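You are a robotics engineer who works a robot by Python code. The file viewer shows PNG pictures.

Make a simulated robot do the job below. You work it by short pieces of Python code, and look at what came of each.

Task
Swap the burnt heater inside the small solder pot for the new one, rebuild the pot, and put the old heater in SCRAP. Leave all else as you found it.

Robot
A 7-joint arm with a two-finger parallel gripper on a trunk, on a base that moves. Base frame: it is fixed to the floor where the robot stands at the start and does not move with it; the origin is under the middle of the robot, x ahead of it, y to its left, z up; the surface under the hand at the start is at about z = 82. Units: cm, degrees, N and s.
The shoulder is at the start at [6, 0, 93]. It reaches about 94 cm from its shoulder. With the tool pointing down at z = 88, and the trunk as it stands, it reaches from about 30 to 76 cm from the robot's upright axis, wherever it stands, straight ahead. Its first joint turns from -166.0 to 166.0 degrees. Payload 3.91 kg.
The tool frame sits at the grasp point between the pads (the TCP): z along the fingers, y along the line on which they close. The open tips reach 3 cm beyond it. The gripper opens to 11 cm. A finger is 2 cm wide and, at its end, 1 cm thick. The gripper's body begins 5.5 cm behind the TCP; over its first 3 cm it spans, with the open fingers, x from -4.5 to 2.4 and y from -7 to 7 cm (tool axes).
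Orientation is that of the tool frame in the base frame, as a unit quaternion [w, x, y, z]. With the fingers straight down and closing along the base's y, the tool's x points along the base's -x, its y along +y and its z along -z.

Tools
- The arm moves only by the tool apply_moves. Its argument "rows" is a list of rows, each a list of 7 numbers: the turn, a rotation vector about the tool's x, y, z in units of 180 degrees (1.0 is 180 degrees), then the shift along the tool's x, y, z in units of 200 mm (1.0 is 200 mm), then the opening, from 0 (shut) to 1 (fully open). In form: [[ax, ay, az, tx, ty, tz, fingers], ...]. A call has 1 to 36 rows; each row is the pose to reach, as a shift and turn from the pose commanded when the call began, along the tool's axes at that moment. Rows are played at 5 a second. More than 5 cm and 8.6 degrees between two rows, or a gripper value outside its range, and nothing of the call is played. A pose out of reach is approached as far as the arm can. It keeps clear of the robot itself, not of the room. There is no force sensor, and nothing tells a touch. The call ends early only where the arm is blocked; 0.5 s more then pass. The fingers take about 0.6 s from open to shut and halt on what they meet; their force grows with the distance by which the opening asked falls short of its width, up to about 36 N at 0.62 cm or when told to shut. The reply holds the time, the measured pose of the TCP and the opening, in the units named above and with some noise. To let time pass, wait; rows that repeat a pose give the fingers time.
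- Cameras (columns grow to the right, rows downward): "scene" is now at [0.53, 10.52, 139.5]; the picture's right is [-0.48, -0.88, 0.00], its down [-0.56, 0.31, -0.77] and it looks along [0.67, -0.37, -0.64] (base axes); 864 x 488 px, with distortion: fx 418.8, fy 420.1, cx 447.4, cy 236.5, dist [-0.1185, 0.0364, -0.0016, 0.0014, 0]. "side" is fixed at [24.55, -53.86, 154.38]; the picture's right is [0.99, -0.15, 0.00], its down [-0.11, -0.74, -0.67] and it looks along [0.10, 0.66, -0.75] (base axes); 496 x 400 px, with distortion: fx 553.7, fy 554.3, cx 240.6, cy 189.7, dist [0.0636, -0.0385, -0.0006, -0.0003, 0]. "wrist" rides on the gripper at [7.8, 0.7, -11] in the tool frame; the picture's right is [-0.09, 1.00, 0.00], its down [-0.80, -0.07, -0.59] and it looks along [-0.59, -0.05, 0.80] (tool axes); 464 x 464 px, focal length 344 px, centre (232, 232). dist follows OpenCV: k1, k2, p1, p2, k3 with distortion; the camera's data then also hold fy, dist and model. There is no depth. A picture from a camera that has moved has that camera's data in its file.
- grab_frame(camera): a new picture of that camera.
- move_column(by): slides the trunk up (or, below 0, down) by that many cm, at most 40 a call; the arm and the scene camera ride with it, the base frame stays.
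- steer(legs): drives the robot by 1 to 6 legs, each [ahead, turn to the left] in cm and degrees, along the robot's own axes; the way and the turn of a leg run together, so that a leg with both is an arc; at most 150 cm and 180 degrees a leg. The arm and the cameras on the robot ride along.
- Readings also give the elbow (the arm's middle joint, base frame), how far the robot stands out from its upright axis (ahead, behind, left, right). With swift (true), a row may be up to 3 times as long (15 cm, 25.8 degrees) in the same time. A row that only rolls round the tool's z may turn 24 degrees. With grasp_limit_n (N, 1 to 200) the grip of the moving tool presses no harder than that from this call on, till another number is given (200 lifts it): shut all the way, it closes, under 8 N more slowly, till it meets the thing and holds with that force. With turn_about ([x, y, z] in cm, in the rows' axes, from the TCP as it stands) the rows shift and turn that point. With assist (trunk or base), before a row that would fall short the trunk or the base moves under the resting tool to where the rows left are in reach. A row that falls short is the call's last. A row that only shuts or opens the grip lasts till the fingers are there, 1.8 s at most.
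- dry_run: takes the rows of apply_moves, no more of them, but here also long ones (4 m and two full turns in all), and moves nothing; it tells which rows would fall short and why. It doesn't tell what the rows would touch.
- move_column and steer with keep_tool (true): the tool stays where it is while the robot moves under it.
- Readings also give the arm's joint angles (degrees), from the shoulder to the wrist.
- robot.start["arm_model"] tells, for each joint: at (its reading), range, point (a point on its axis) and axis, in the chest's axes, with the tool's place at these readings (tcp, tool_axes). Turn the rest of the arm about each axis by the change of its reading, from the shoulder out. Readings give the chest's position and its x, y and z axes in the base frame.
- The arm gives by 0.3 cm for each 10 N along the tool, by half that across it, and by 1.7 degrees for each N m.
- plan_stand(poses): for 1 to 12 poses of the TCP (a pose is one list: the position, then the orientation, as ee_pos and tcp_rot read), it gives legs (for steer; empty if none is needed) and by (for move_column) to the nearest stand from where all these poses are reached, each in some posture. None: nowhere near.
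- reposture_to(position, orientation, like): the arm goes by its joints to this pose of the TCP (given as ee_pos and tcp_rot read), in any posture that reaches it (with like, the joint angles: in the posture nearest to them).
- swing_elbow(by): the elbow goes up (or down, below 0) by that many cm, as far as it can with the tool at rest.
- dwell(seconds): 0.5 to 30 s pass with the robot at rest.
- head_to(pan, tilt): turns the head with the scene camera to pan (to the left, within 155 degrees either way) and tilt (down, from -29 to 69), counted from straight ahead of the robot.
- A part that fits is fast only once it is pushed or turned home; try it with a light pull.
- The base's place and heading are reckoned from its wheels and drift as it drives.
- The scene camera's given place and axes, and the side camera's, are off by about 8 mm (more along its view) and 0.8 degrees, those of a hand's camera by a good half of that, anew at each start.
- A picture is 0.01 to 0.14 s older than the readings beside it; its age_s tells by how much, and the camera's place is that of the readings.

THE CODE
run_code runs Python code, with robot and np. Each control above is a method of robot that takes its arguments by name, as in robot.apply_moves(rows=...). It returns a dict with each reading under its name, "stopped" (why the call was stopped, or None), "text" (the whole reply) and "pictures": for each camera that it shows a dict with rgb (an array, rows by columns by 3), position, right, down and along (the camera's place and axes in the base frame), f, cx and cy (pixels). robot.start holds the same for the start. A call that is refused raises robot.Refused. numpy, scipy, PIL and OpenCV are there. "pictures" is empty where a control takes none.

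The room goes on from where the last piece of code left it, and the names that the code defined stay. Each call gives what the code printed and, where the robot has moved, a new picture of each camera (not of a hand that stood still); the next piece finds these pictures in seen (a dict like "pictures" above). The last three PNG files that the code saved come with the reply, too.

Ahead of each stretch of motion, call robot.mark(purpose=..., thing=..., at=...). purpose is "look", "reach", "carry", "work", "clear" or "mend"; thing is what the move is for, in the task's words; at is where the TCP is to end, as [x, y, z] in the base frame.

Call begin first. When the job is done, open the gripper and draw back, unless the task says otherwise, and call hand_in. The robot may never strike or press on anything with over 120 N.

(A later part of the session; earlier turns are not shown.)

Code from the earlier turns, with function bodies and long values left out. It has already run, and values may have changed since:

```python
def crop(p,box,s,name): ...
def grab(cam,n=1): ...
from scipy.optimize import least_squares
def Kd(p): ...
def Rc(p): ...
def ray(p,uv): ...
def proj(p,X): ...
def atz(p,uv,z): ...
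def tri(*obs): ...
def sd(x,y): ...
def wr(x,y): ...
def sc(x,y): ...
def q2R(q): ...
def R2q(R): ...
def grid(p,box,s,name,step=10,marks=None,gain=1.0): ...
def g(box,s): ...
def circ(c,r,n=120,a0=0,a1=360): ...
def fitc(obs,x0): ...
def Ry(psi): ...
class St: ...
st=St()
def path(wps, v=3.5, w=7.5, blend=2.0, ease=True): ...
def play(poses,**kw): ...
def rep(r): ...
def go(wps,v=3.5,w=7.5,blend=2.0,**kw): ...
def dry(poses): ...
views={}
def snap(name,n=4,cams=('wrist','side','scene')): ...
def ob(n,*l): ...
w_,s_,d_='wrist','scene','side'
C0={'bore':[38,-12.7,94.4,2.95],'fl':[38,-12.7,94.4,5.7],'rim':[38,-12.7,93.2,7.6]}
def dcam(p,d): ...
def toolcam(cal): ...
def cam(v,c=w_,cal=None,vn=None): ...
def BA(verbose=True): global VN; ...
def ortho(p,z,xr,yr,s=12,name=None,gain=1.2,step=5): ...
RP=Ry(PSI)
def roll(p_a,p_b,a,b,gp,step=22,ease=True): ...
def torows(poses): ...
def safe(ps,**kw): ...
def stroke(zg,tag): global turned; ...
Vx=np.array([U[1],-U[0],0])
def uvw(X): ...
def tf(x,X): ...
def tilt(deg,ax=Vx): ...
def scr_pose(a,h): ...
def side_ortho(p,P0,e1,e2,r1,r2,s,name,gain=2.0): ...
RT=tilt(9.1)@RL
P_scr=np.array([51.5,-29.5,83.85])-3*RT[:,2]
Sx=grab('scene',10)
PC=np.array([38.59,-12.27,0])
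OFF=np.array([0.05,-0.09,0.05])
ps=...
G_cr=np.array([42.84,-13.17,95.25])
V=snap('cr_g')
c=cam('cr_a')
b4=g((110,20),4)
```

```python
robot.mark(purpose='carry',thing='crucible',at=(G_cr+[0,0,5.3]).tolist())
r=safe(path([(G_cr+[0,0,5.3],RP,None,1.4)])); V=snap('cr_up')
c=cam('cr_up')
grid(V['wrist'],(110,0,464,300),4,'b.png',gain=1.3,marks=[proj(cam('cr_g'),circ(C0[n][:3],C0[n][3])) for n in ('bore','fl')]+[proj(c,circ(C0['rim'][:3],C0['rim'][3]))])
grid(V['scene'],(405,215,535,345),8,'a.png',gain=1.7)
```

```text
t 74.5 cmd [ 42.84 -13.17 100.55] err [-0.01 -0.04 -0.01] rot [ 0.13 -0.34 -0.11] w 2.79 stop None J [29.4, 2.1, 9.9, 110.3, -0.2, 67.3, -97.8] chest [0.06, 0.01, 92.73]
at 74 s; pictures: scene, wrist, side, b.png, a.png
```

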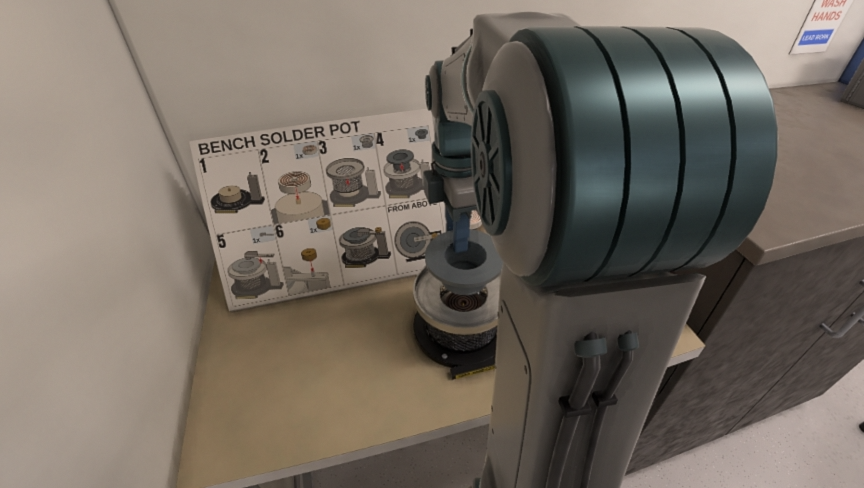

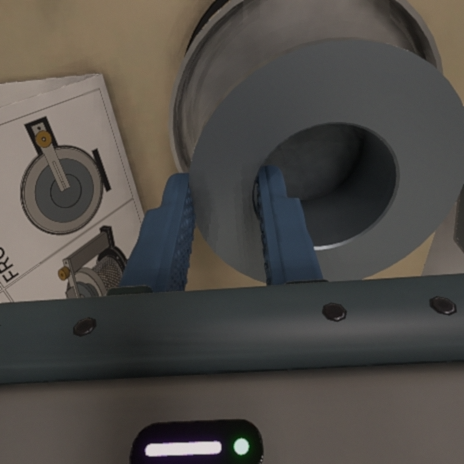

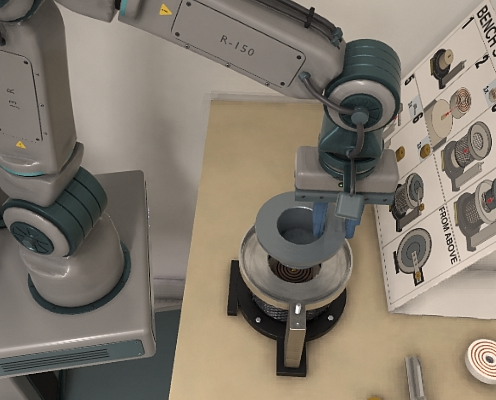

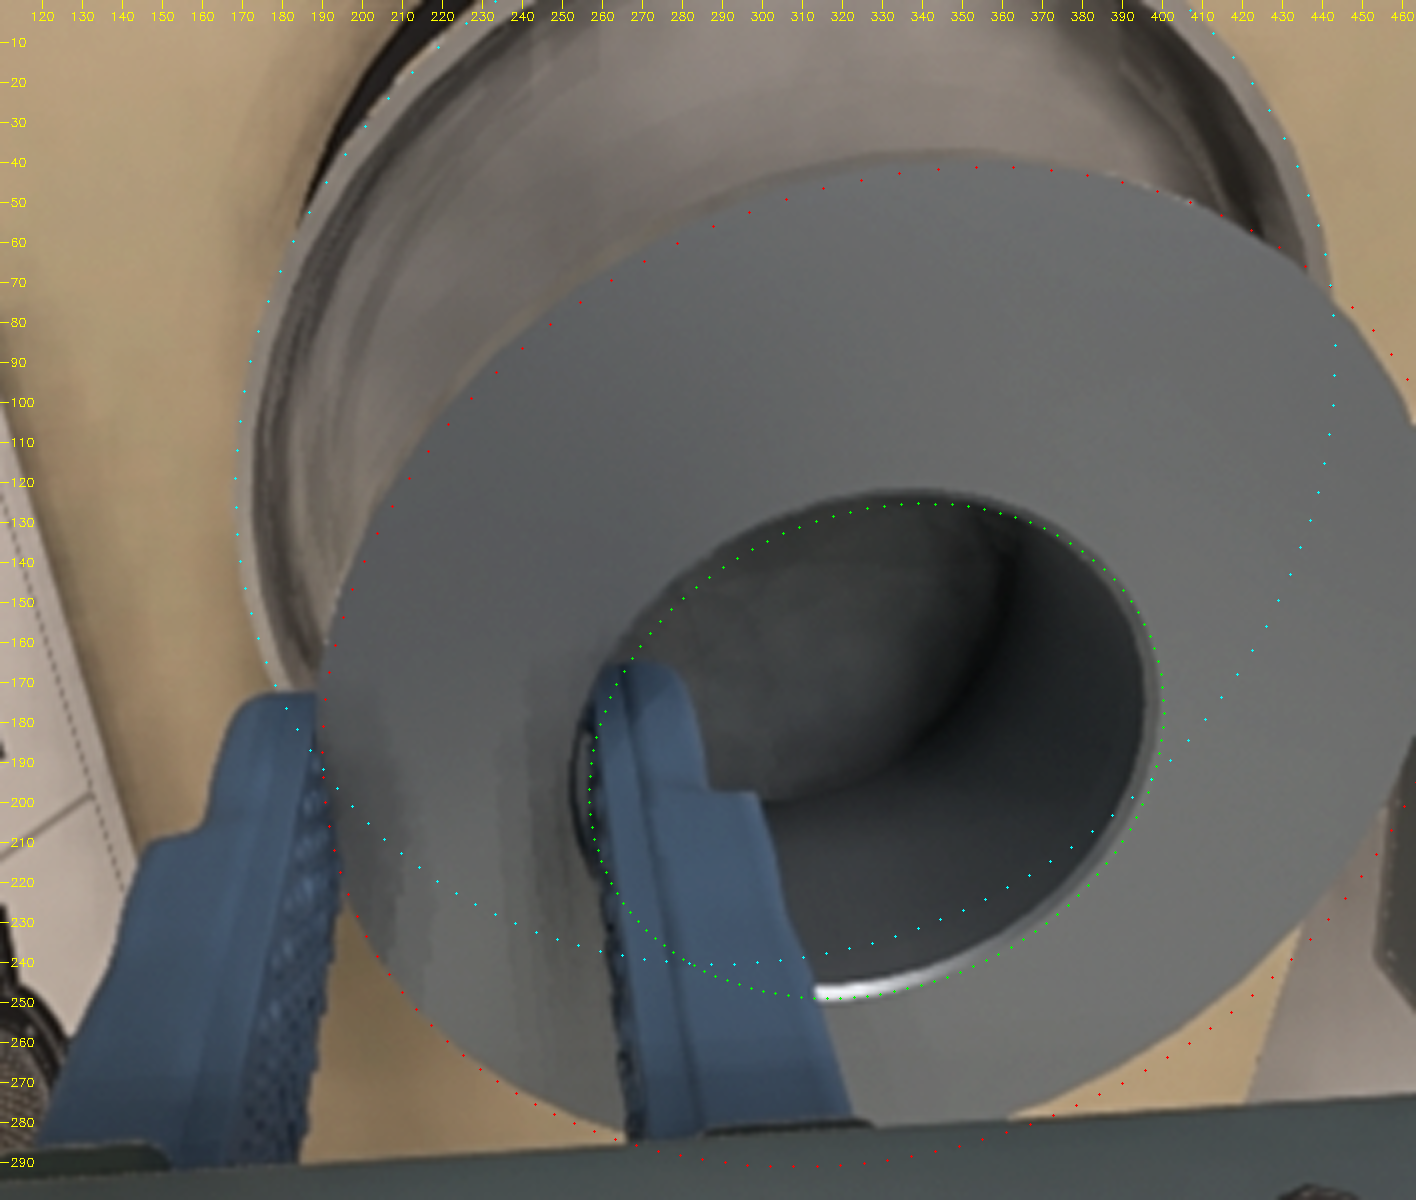

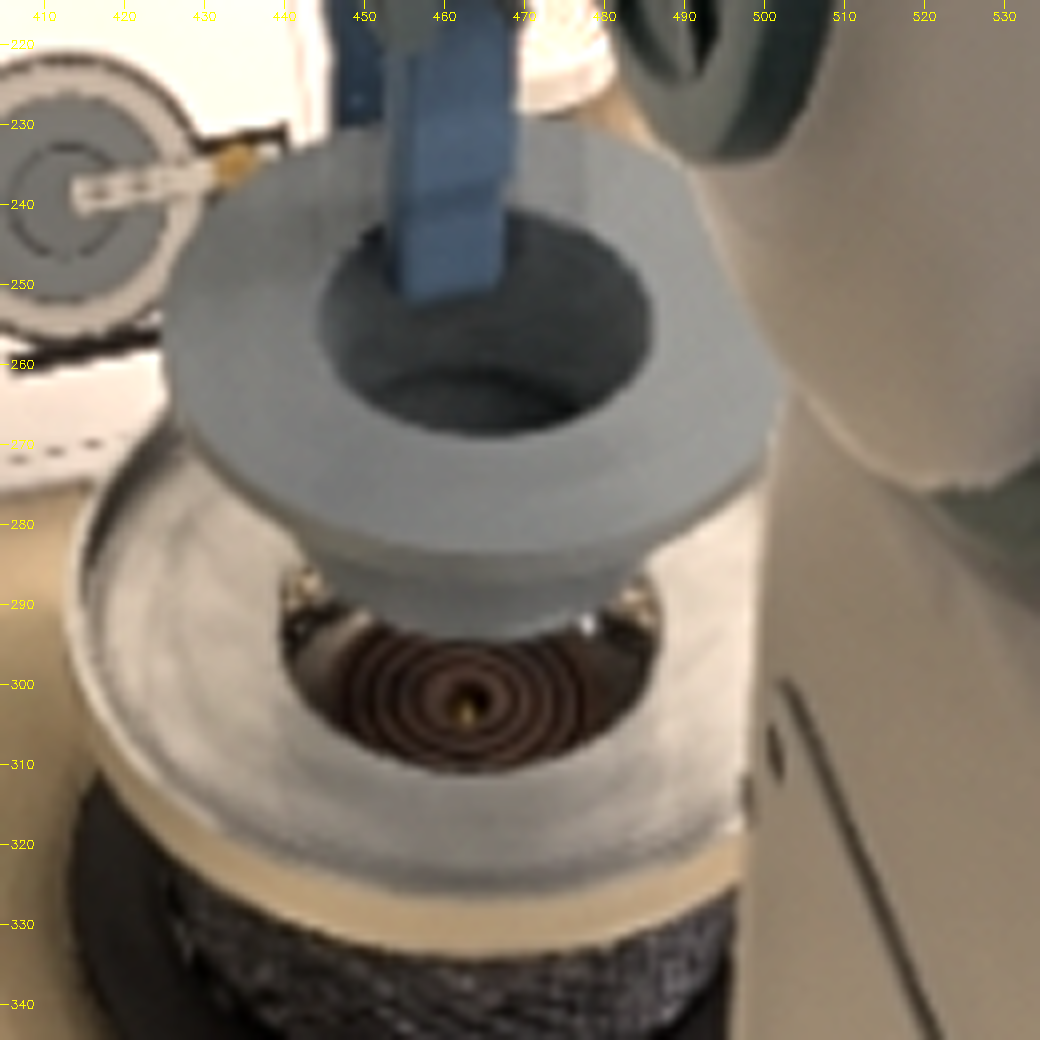

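```python
cs=cam('cr_up',s_); a8=g((405,215),8)
for z in (92.8,93.2,93.6,94.0): print(z,[round(float(np.hypot(*(atz(cs,a8(*a),z)[:2]-PC[:2]))),2) for a in [(480,641),(400,630),(560,628),(340,600),(620,590)]])
print('flange',[[round(float(np.hypot(*(atz(cs,a8(*a),z)[:2]-PC[:2]))),2) for a in [(162,330),(480,553),(300,515)]] for z in (98.8,)])
for z in (90.4,90.8,91.2,91.6): print(z,[round(float(np.hypot(*(atz(cs,a8(*a),z)[:2]-PC[:2]))),2) for a in [(278,625),(340,735),(470,773),(600,738),(664,620)]])
print('heater hole',[(z,atz(cs,a8(468,702),z)) for z in (88,88.5)])
```

```text
92.8 [2.38, 2.51, 2.61, 2.83, 2.99]
93.2 [2.74, 2.83, 2.89, 3.02, 3.11]
93.6 [3.1, 3.15, 3.18, 3.25, 3.26]
94.0 [3.46, 3.48, 3.49, 3.49, 3.45]
flange [[5.66, 5.84, 5.88]]
90.4 [3.72, 3.6, 3.53, 3.62, 3.87]
90.8 [3.7, 3.85, 3.86, 3.85, 3.81]
91.2 [3.73, 4.12, 4.19, 4.1, 3.78]
91.6 [3.78, 4.39, 4.53, 4.37, 3.79]
heater hole [(88, array([ 38.84, -12.48,  88.  ])), (88.5, array([ 38.46, -12.25,  88.5 ]))]
at 74 s; pictures: none, as the robot has not moved
```

```python
P_cr=np.array([51.7,13.6,88.55])
robot.mark(purpose='carry',thing='crucible',at=P_cr.tolist())
ps=path([([45.0,-1.5,101.0],None,None),([51.0,11.5,96.5],None,None),(P_cr+[0,0,3.0],None,None,2.5),(P_cr+[0,0,1.0],None,None,1.5),(P_cr,None,None,0.6)],v=3.0)
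print(len(ps)); r=safe(ps); V=snap('cr_d')
grid(V['wrist'],(110,0,464,300),3,'b.png',gain=1.3,step=20,marks=[proj(cam('cr_g'),circ(C0[n][:3],C0[n][3])) for n in ('bore','fl')])
grid(V['side'],(220,200,360,385),6,'a.png',gain=1.2)
```

```text
16
t 77.8 cmd [51.7  13.6  88.55] err [-0.03 -0.01  0.25] rot [ 0.21  0.47 -0.11] w 2.79 stop None J [3.8, 23.3, 25.5, 104.8, -11.5, 54.9, -51.9] chest [0.02, 0.02, 92.78]
at 78 s; pictures: scene, wrist, side, b.png, a.png
```

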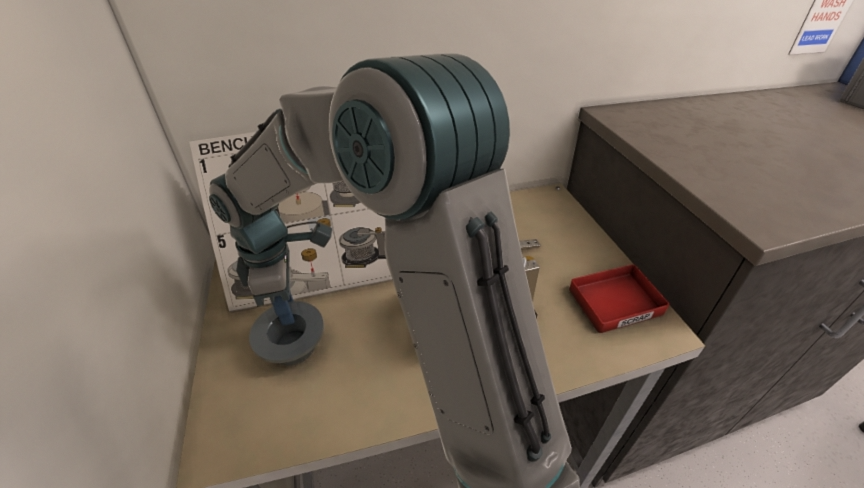

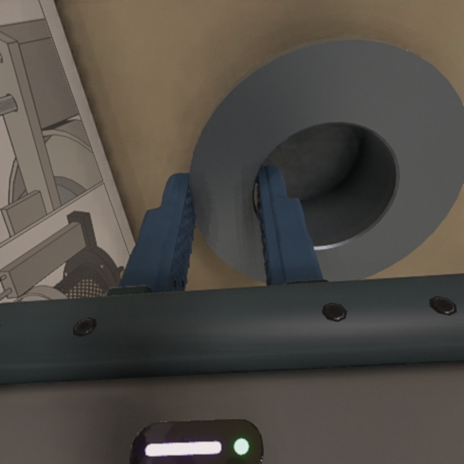

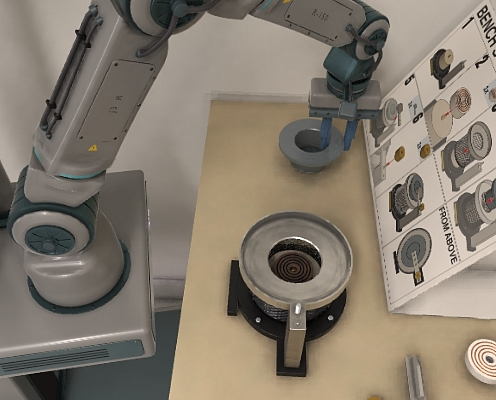

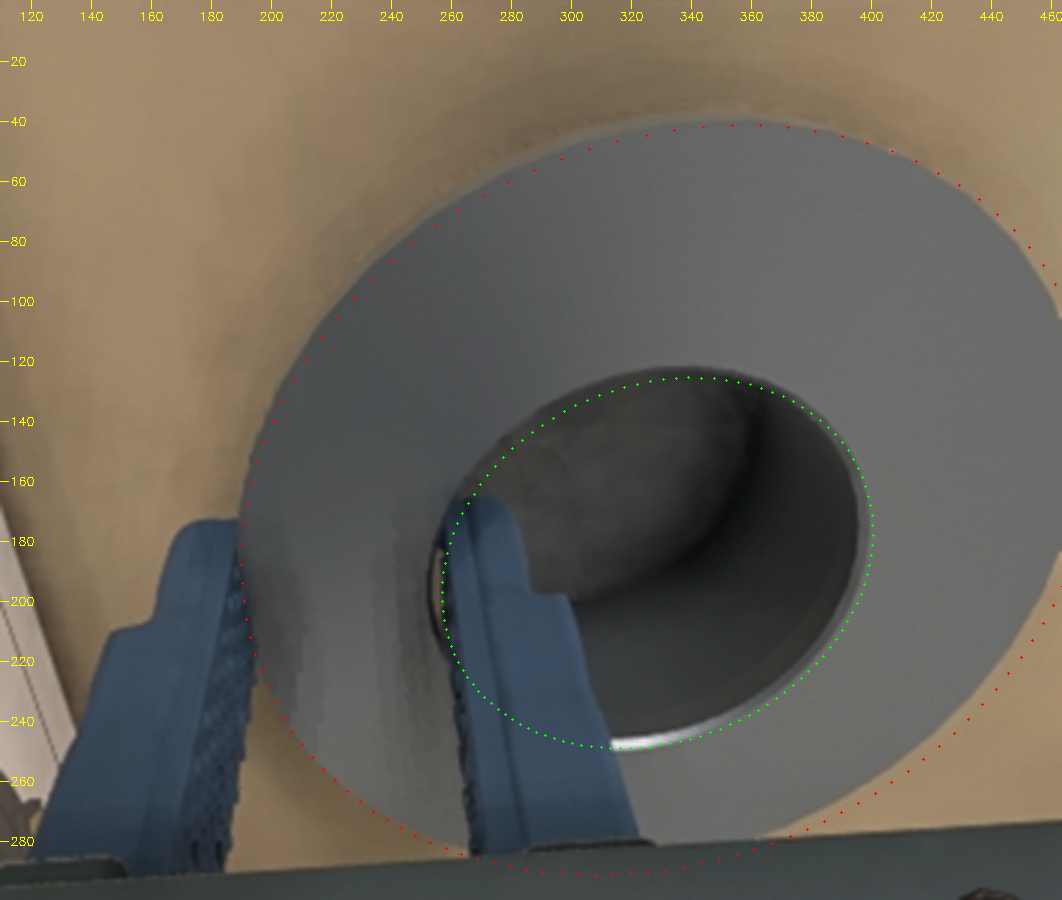

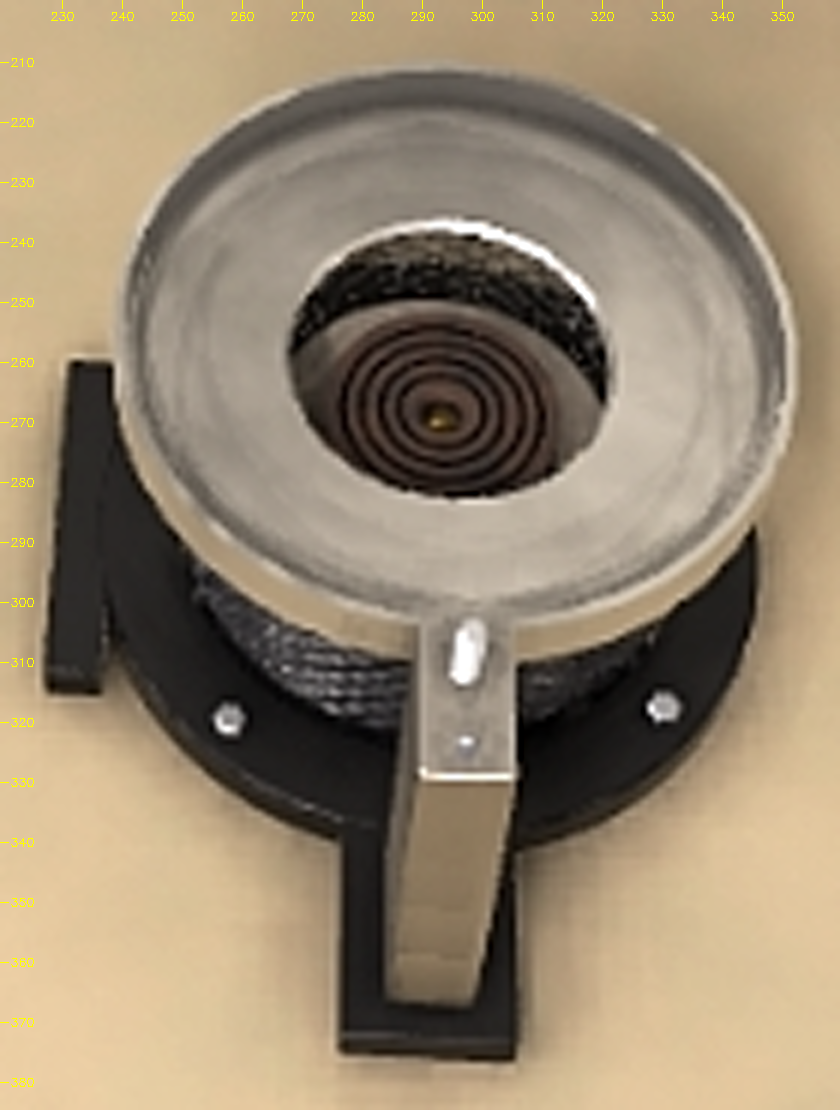

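```python
robot.mark(purpose='clear',thing='crucible',at=[51.7,13.6,93])
r=play([(P_cr+[0,0,.25],RP,4.1/11)]); V=snap('cr_rel',3); P_cr2=st.p.copy()
G_sh=PC+5.69*Vx+[0.03,-0.03,92.55]; print(G_sh)
robot.mark(purpose='reach',thing='shell of the solder pot',at=G_sh.tolist())
ps=path([(P_cr+[0,0,4.0],None,None,2.2),([49.5,6,97.5],None,4.8),(G_sh+[0.6,3,6],None,5.4),(G_sh+[0,0,3.8],None,5.4,2.5)])
r=safe(ps); V=snap('sh_a')
c=cam('sh_a')
C0['hole']=np.array([38.59,-12.27,90.75,3.8])
grid(V['wrist'],(110,0,464,300),4,'b.png',gain=1.3,marks=[proj(c,circ(C0[n][:3],C0[n][3])) for n in ('hole','rim')])
```

```text
t 78.7 cmd [51.7 13.6 88.8] err [-0.05  0.08 -0.06] rot [0.   0.   0.05] w 4.1 stop None J [3.7, 23.0, 25.3, 105.3, -11.9, 54.3, -51.5] chest [0.04, 0.03, 92.76]
[ 44.2  -13.43  92.55]
t 81.8 cmd [ 44.2  -13.43  96.35] err [-0.06  0.12 -0.22] rot [0.   0.   0.05] w 5.34 stop None J [31.0, 6.4, 12.6, 112.5, -1.6, 61.1, -96.2] chest [0.03, 0.02, 92.76]
at 82 s; pictures: scene, wrist, side, b.png
```

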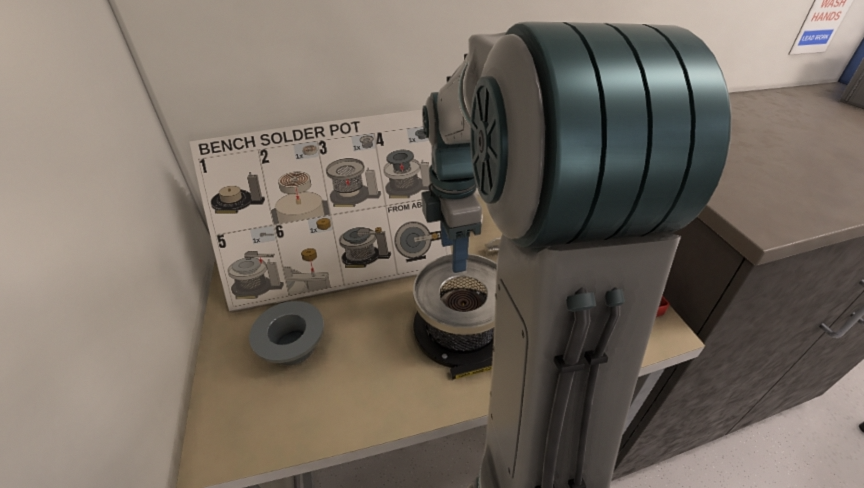

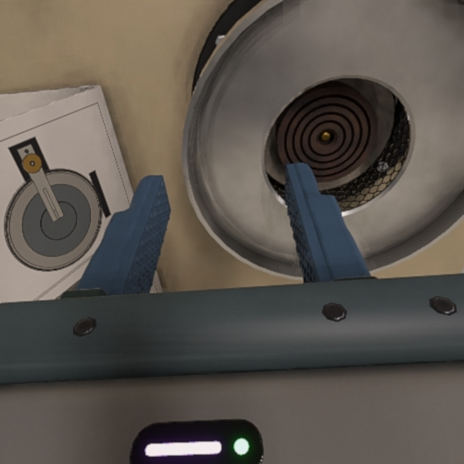

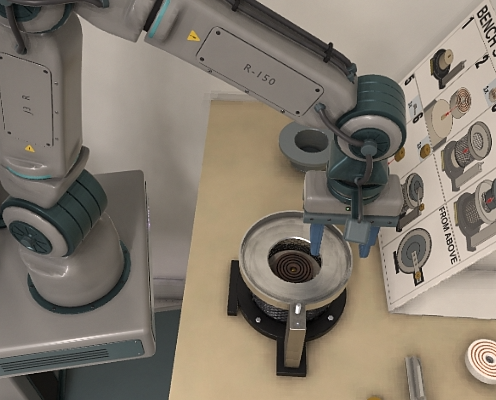

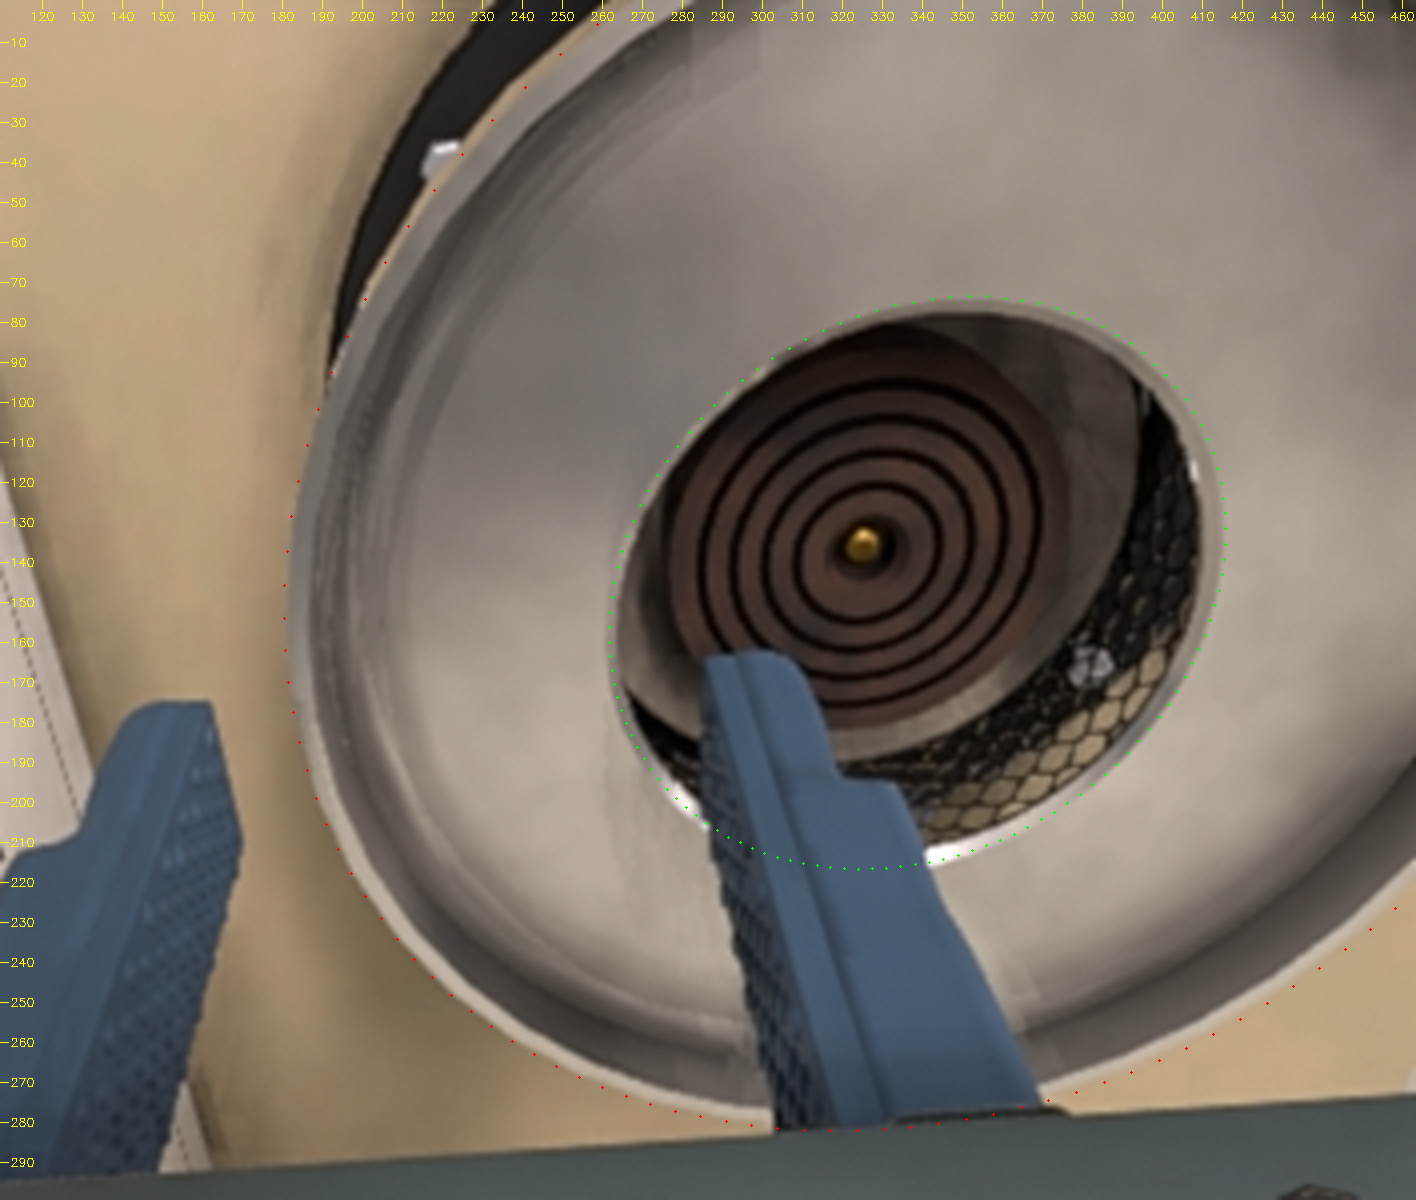

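```python
G_sh=PC+5.58*Vx+[0.04,-0.08,92.6]
robot.mark(purpose='reach',thing='shell of the solder pot',at=G_sh.tolist())
r=safe(path([(G_sh,RP,5.2,1.7)])+[(G_sh,RP,0.0)]); V=snap('sh_g')
robot.mark(purpose='carry',thing='shell',at=(G_sh+[0,0,.7]).tolist())
r=safe(path([(G_sh+[0,0,.7],RP,None,0.5)])); V=snap('sh_p')
c=cam('sh_g')
grid(views['sh_g']['wrist'],(110,0,464,300),3,'a.png',gain=1.3,step=20,marks=[proj(c,circ(C0[n][:3],C0[n][3])) for n in ('hole','rim')])
grid(V['wrist'],(110,0,464,300),3,'b.png',gain=1.3,step=20,marks=[proj(c,circ(C0[n][:3],C0[n][3])) for n in ('hole','rim')])
```

```text
t 84.0 cmd [ 44.1  -13.46  92.6 ] err [-0.02  0.11 -0.07] rot [ 0.05  0.48 -0.2 ] w 4.01 stop None J [30.6, 9.1, 12.3, 115.9, -2.4, 55.6, -95.5] chest [0.03, 0.03, 92.76]
t 84.9 cmd [ 44.1  -13.46  93.3 ] err [-0.03 -0.02 -0.22] rot [-0.28 -0.38  0.05] w 3.97 stop None J [30.7, 8.3, 12.3, 116.0, -2.3, 55.5, -95.8] chest [0.03, 0.02, 92.75]
at 85 s; pictures: scene, wrist, side, a.png, b.png
```

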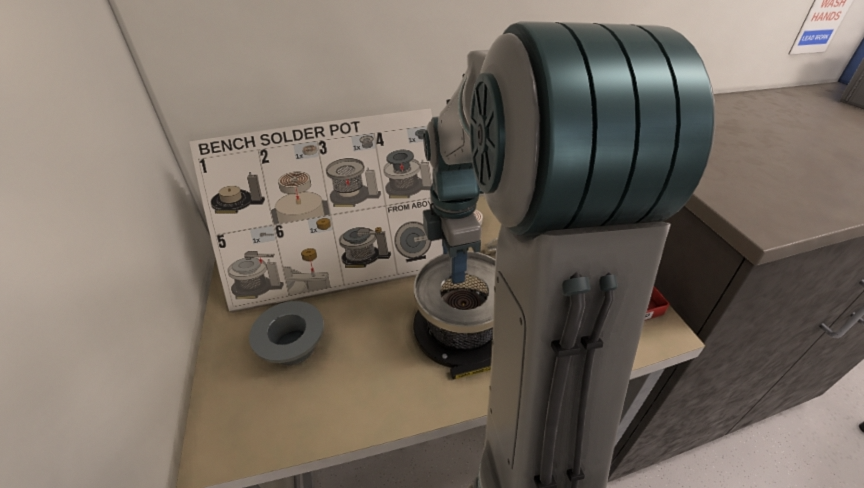

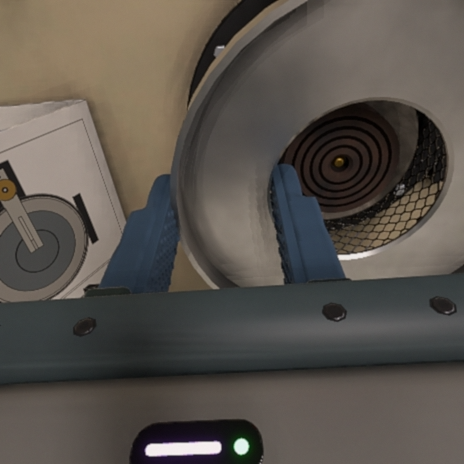

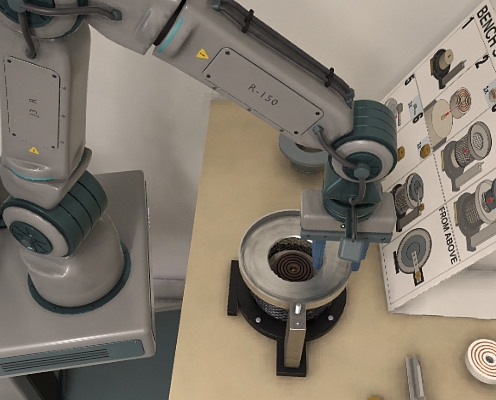

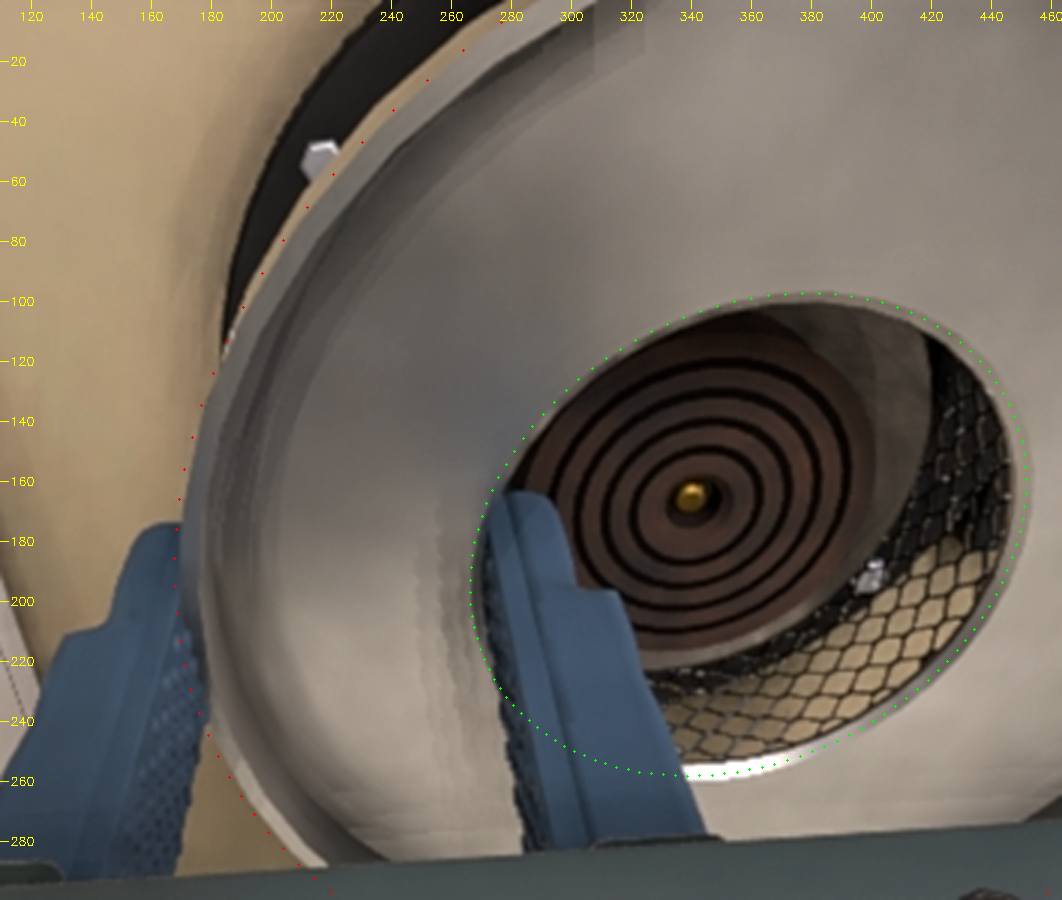

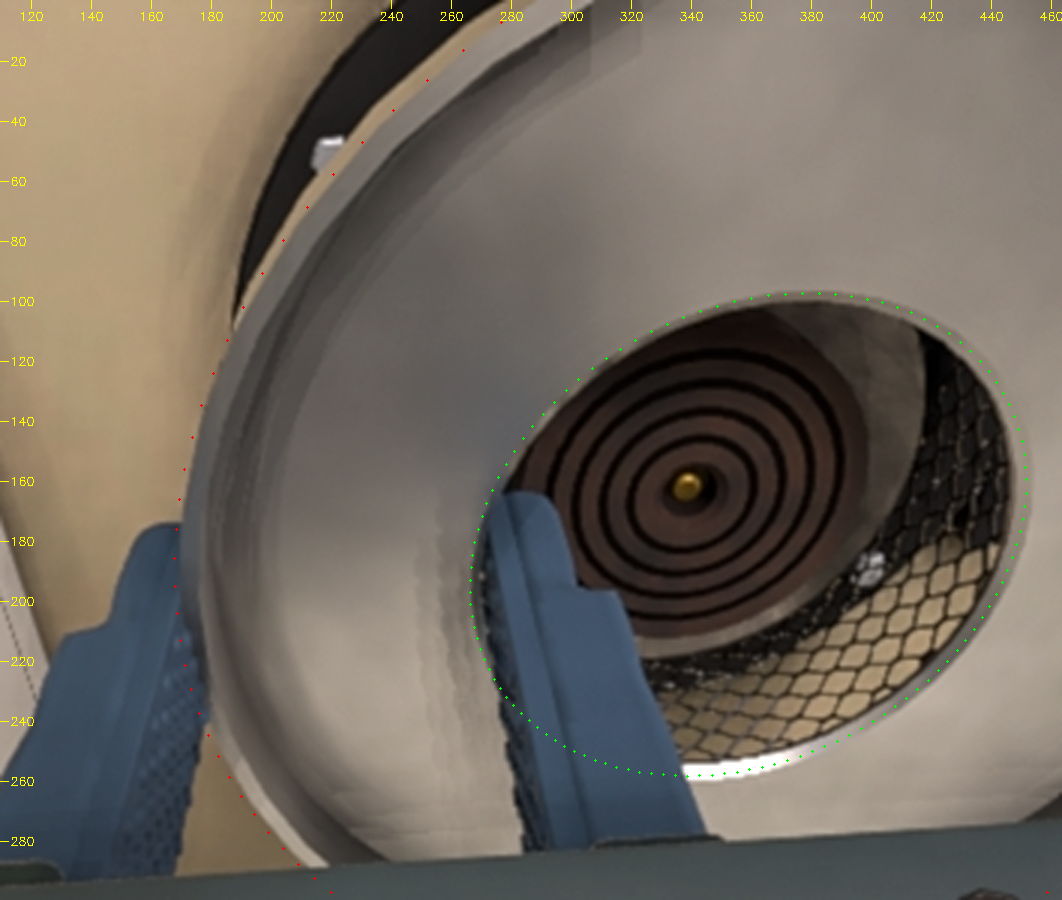

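```python
robot.mark(purpose='carry',thing='shell',at=(G_sh+[0,0,7.6]).tolist())
r=safe(path([(G_sh+[0,0,7.6],RP,None,1.7)])); V=snap('sh_up',6)
grid(V['scene'],(405,215,535,385),7,'a.png',gain=1.9)
grid(V['side'],(220,180,370,385),6,'b.png',gain=1.3)
```

```text
t 86.4 cmd [ 44.1  -13.46 100.2 ] err [ 0.03 -0.05  0.04] rot [-0.02 -0.16  0.05] w 3.97 stop None J [30.9, 4.3, 12.0, 108.4, -0.9, 67.2, -97.1] chest [0.05, 0.01, 92.76]
at 86 s; pictures: scene, wrist, side, a.png, b.png
```

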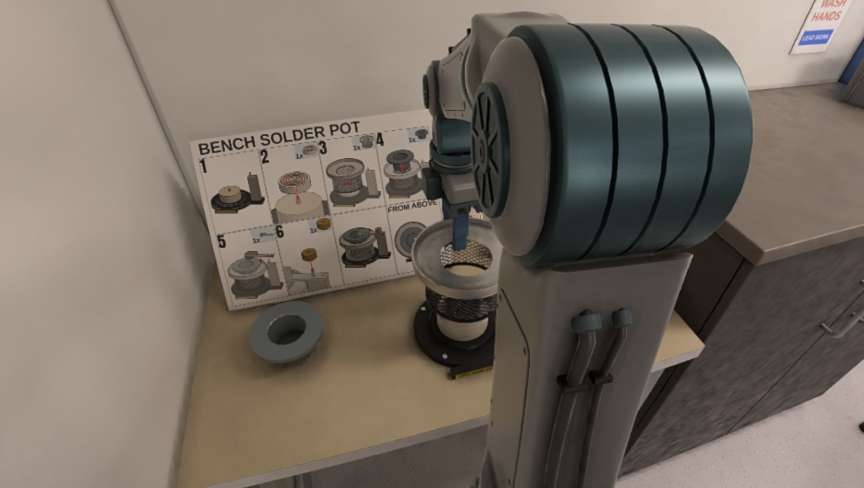

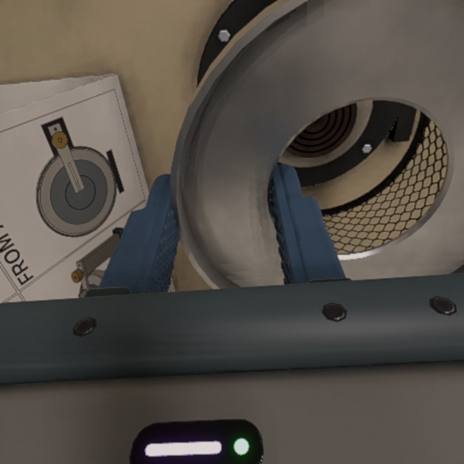

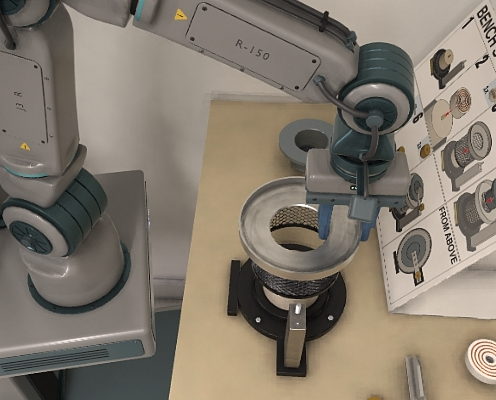

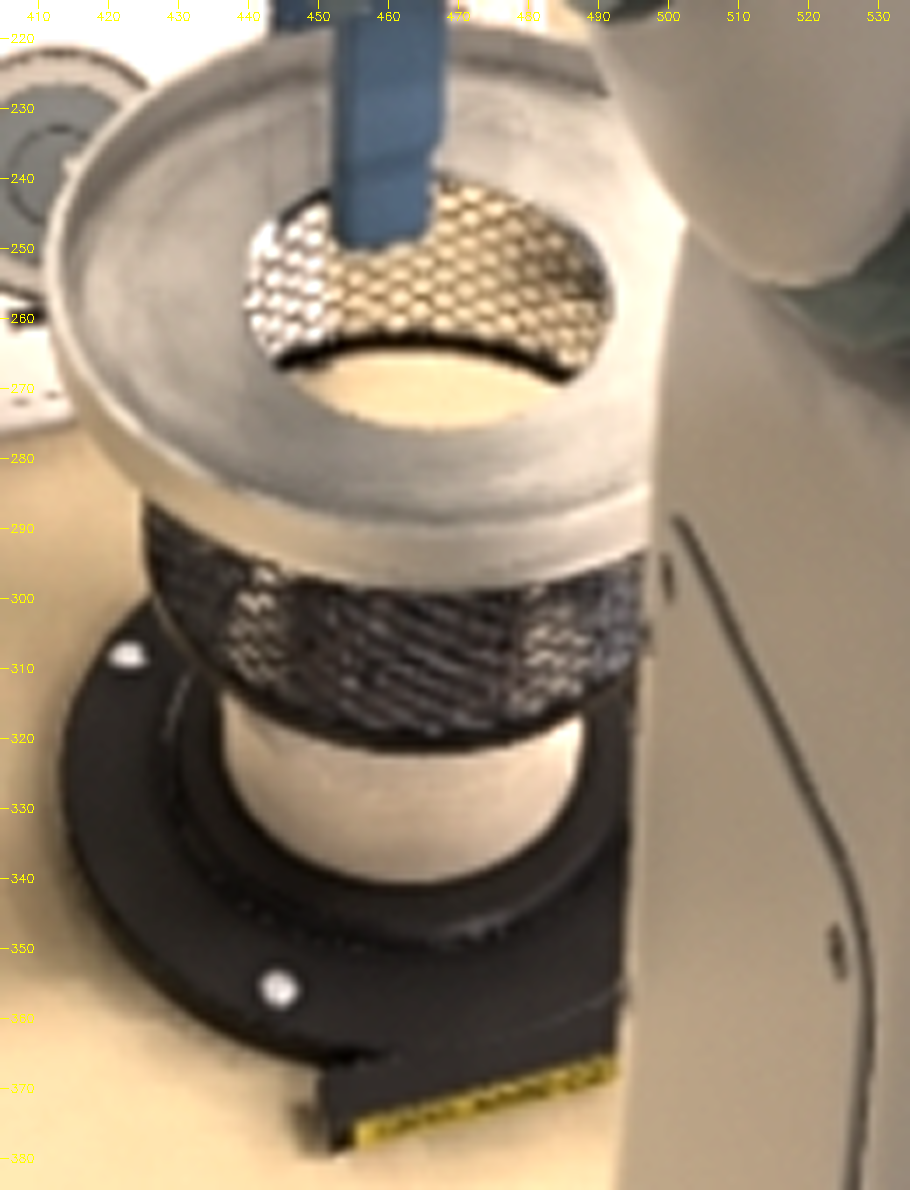

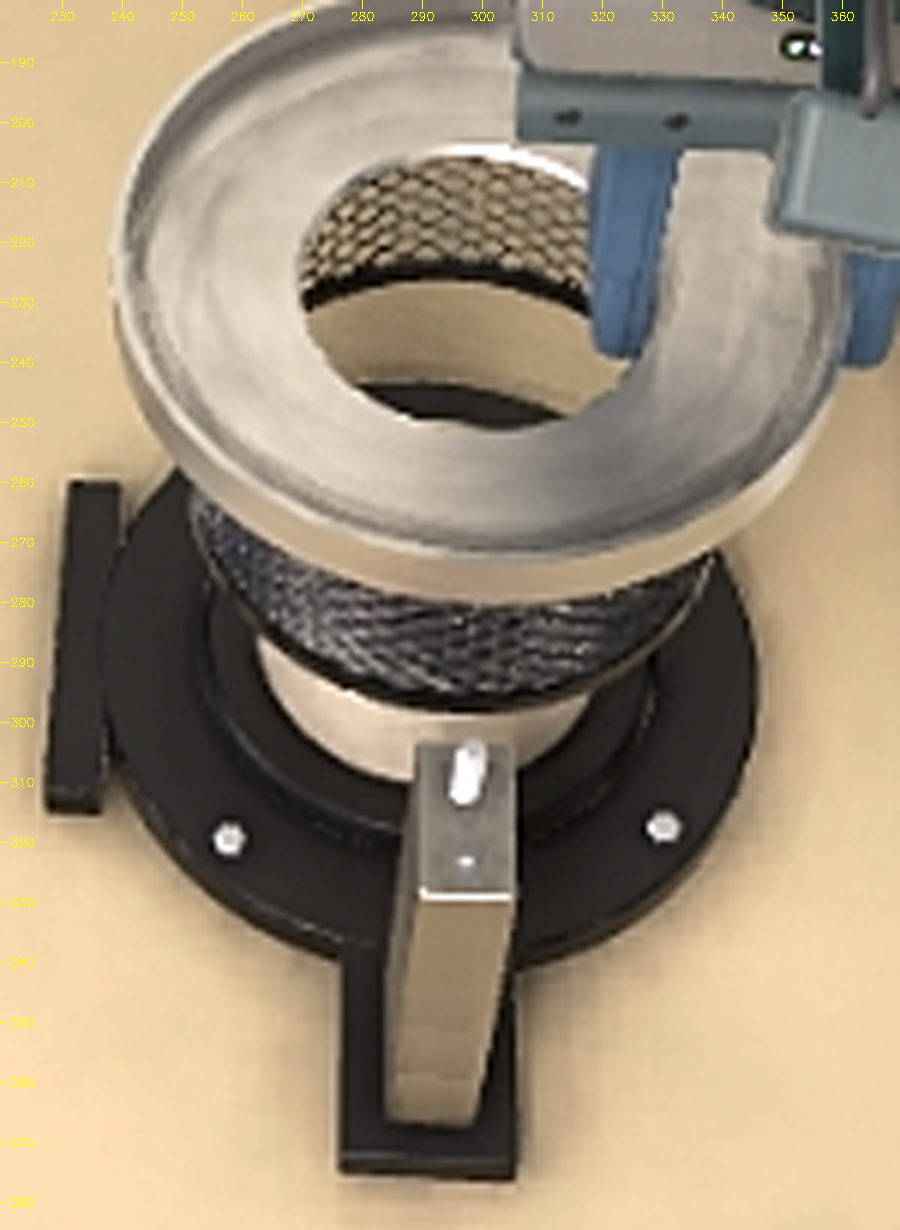

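```python
cs=cam('sh_up',s_); cd=cam('sh_up',d_); a7=g((405,215),7); b6=g((220,180),6)
o=[(cs,[a7(*a) for a in [(420,755),(300,735),(540,735),(200,665),(400,348),(280,372),(560,384)]]),(cd,[b6(*a) for a in [(460,714),(340,692),(600,685),(240,620),(690,600),(440,281),(320,305),(580,313)]])]
near=[(cs,o[0][1][:4]),(cd,o[1][1][:5])]; far=[(cs,o[0][1][4:]),(cd,o[1][1][5:])]
def res(x): return [np.hypot(*(atz(p,uv,x[2])[:2]-x[:2]))-x[3] for p,l in near for uv in l]+[np.hypot(*(atz(p,uv,x[2])[:2]-x[:2]))-x[3]+.25 for p,l in far for uv in l]
s=least_squares(res,[38.6,-12.3,90.8,5.8]); print(s.x,s.fun)
print('rim up',fitc([(cs,[a7(*a) for a in [(42,270),(120,105),(430,22),(450,530),(200,470)]]),(cd,[b6(*a) for a in [(113,270),(200,85),(500,556),(270,490),(740,490)]])],[38.6,-12.3,99.6,7.7]))
print('pedestal foot',fitc([(cs,[a7(*a) for a in [(405,884),(270,835),(540,830)]]),(cd,[b6(*a) for a in [(400,778),(300,730),(560,740)]])],[38.6,-12.3,83.5,4.3]))
```

```text
[ 38.56 -12.49  90.98   6.13] [ 0.04  0.11 -0.   -0.05 -0.06  0.06 -0.05  0.04 -0.1   0.08  0.13 -0.03 -0.09 -0.11  0.04]
rim up (array([ 38.68, -12.37,  99.42,   7.68]), 0.12)
pedestal foot (array([ 38.58, -12.15,  84.16,   4.27]), 0.037)
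at 86 s; pictures: none, as the robot has not moved
```

```python
P_sh=np.array([41.3,3.4,91.3])
robot.mark(purpose='carry',thing='shell',at=P_sh.tolist())
ps=path([([41.7,1.0,100.2],None,None),(P_sh+[0,0,5.5],None,None,2.5),(P_sh+[0,0,1.0],None,None,1.8),(P_sh,None,None,0.6)],v=2.8)
print(len(ps)); r=safe(ps); V=snap('sh_d',6)
grid(V['side'],(220,200,360,385),7,'a.png',gain=1.3)
```

```text
13
t 89.4 cmd [41.3  3.4 91.3] err [0.02 0.09 0.  ] rot [0.05 0.48 0.14] w 3.97 stop None J [17.0, 3.5, 23.1, 125.3, -1.5, 51.9, -71.5] chest [0.04, 0.02, 92.76]
at 89 s; pictures: scene, wrist, side, a.png
```

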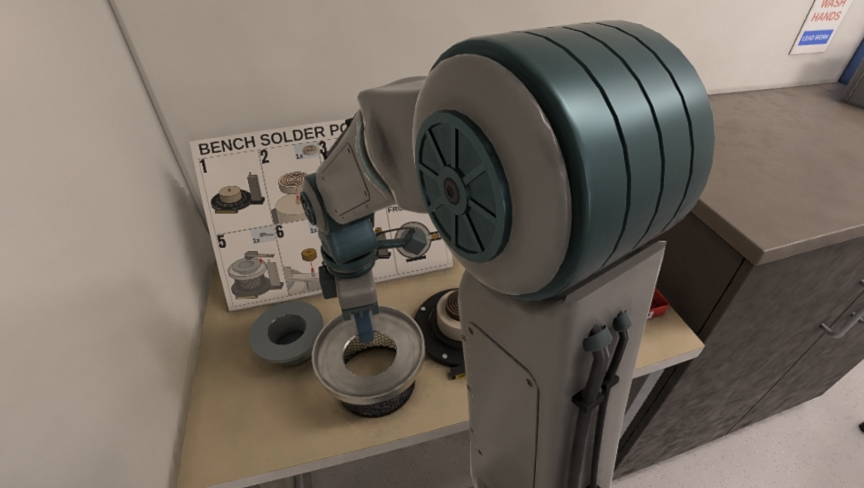

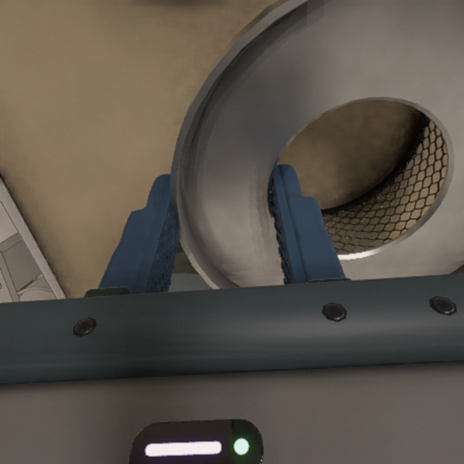

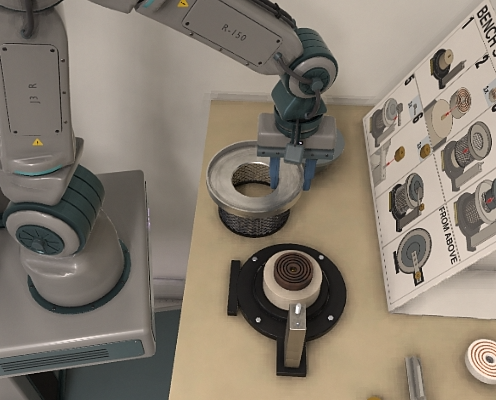

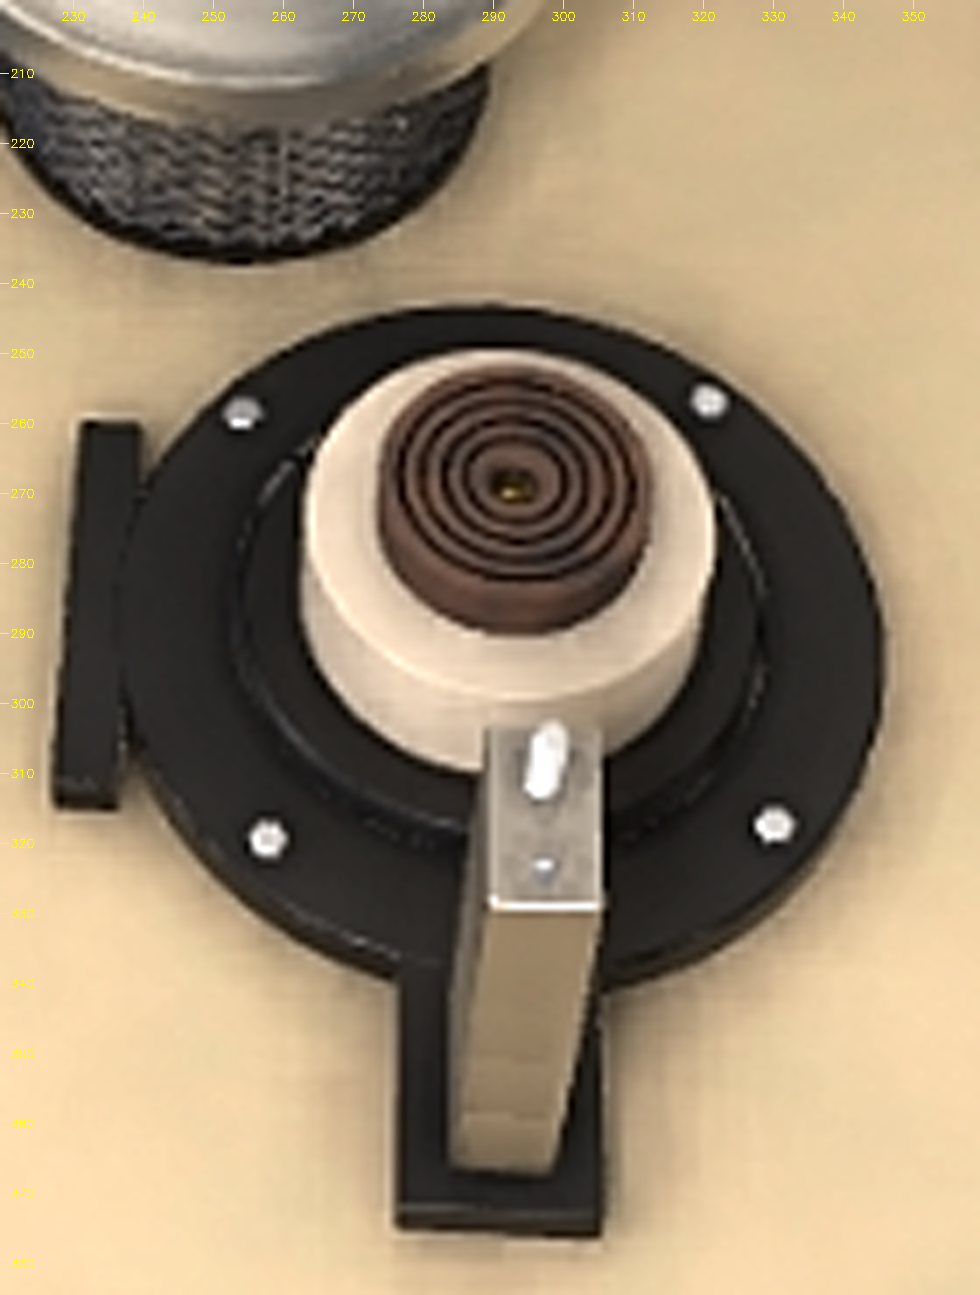

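```python
robot.mark(purpose='clear',thing='shell',at=[41.3,3.4,96])
r=play([(P_sh+[0,0,.1],RP,5.3/11)]); V=snap('sh_rel',3); P_sh2=st.p.copy()
G_h=PC+[0.03,-0.07,90.6]
robot.mark(purpose='reach',thing='burnt heater',at=G_h.tolist())
ps=path([(P_sh+[0,0,4.8],None,None,2.2),([40.3,-3.5,97.2],None,6.5),(G_h+[0.2,1.0,5.5],None,7.0),(G_h+[0,0,3.2],None,7.0,2.2)])
r=safe(ps); V=snap('h_a',6)
grid(V['wrist'],(90,0,370,260),5,'a.png',gain=1.5)
```

```text
t 90.1 cmd [41.3  3.4 91.4] err [ 0.01  0.12 -0.12] rot [-0.16  0.02  0.05] w 5.28 stop None J [16.8, 3.3, 23.2, 125.6, -1.8, 51.5, -71.2] chest [0.03, 0.03, 92.76]
t 92.6 cmd [ 38.62 -12.34  93.8 ] err [ 0.08 -0.18 -0.14] rot [ 0.14 -0.18  0.14] w 7.02 stop None J [28.6, 0.2, 7.6, 124.5, 0.2, 55.2, -99.7] chest [0.04, 0.02, 92.76]
at 93 s; pictures: scene, wrist, side, a.png
```

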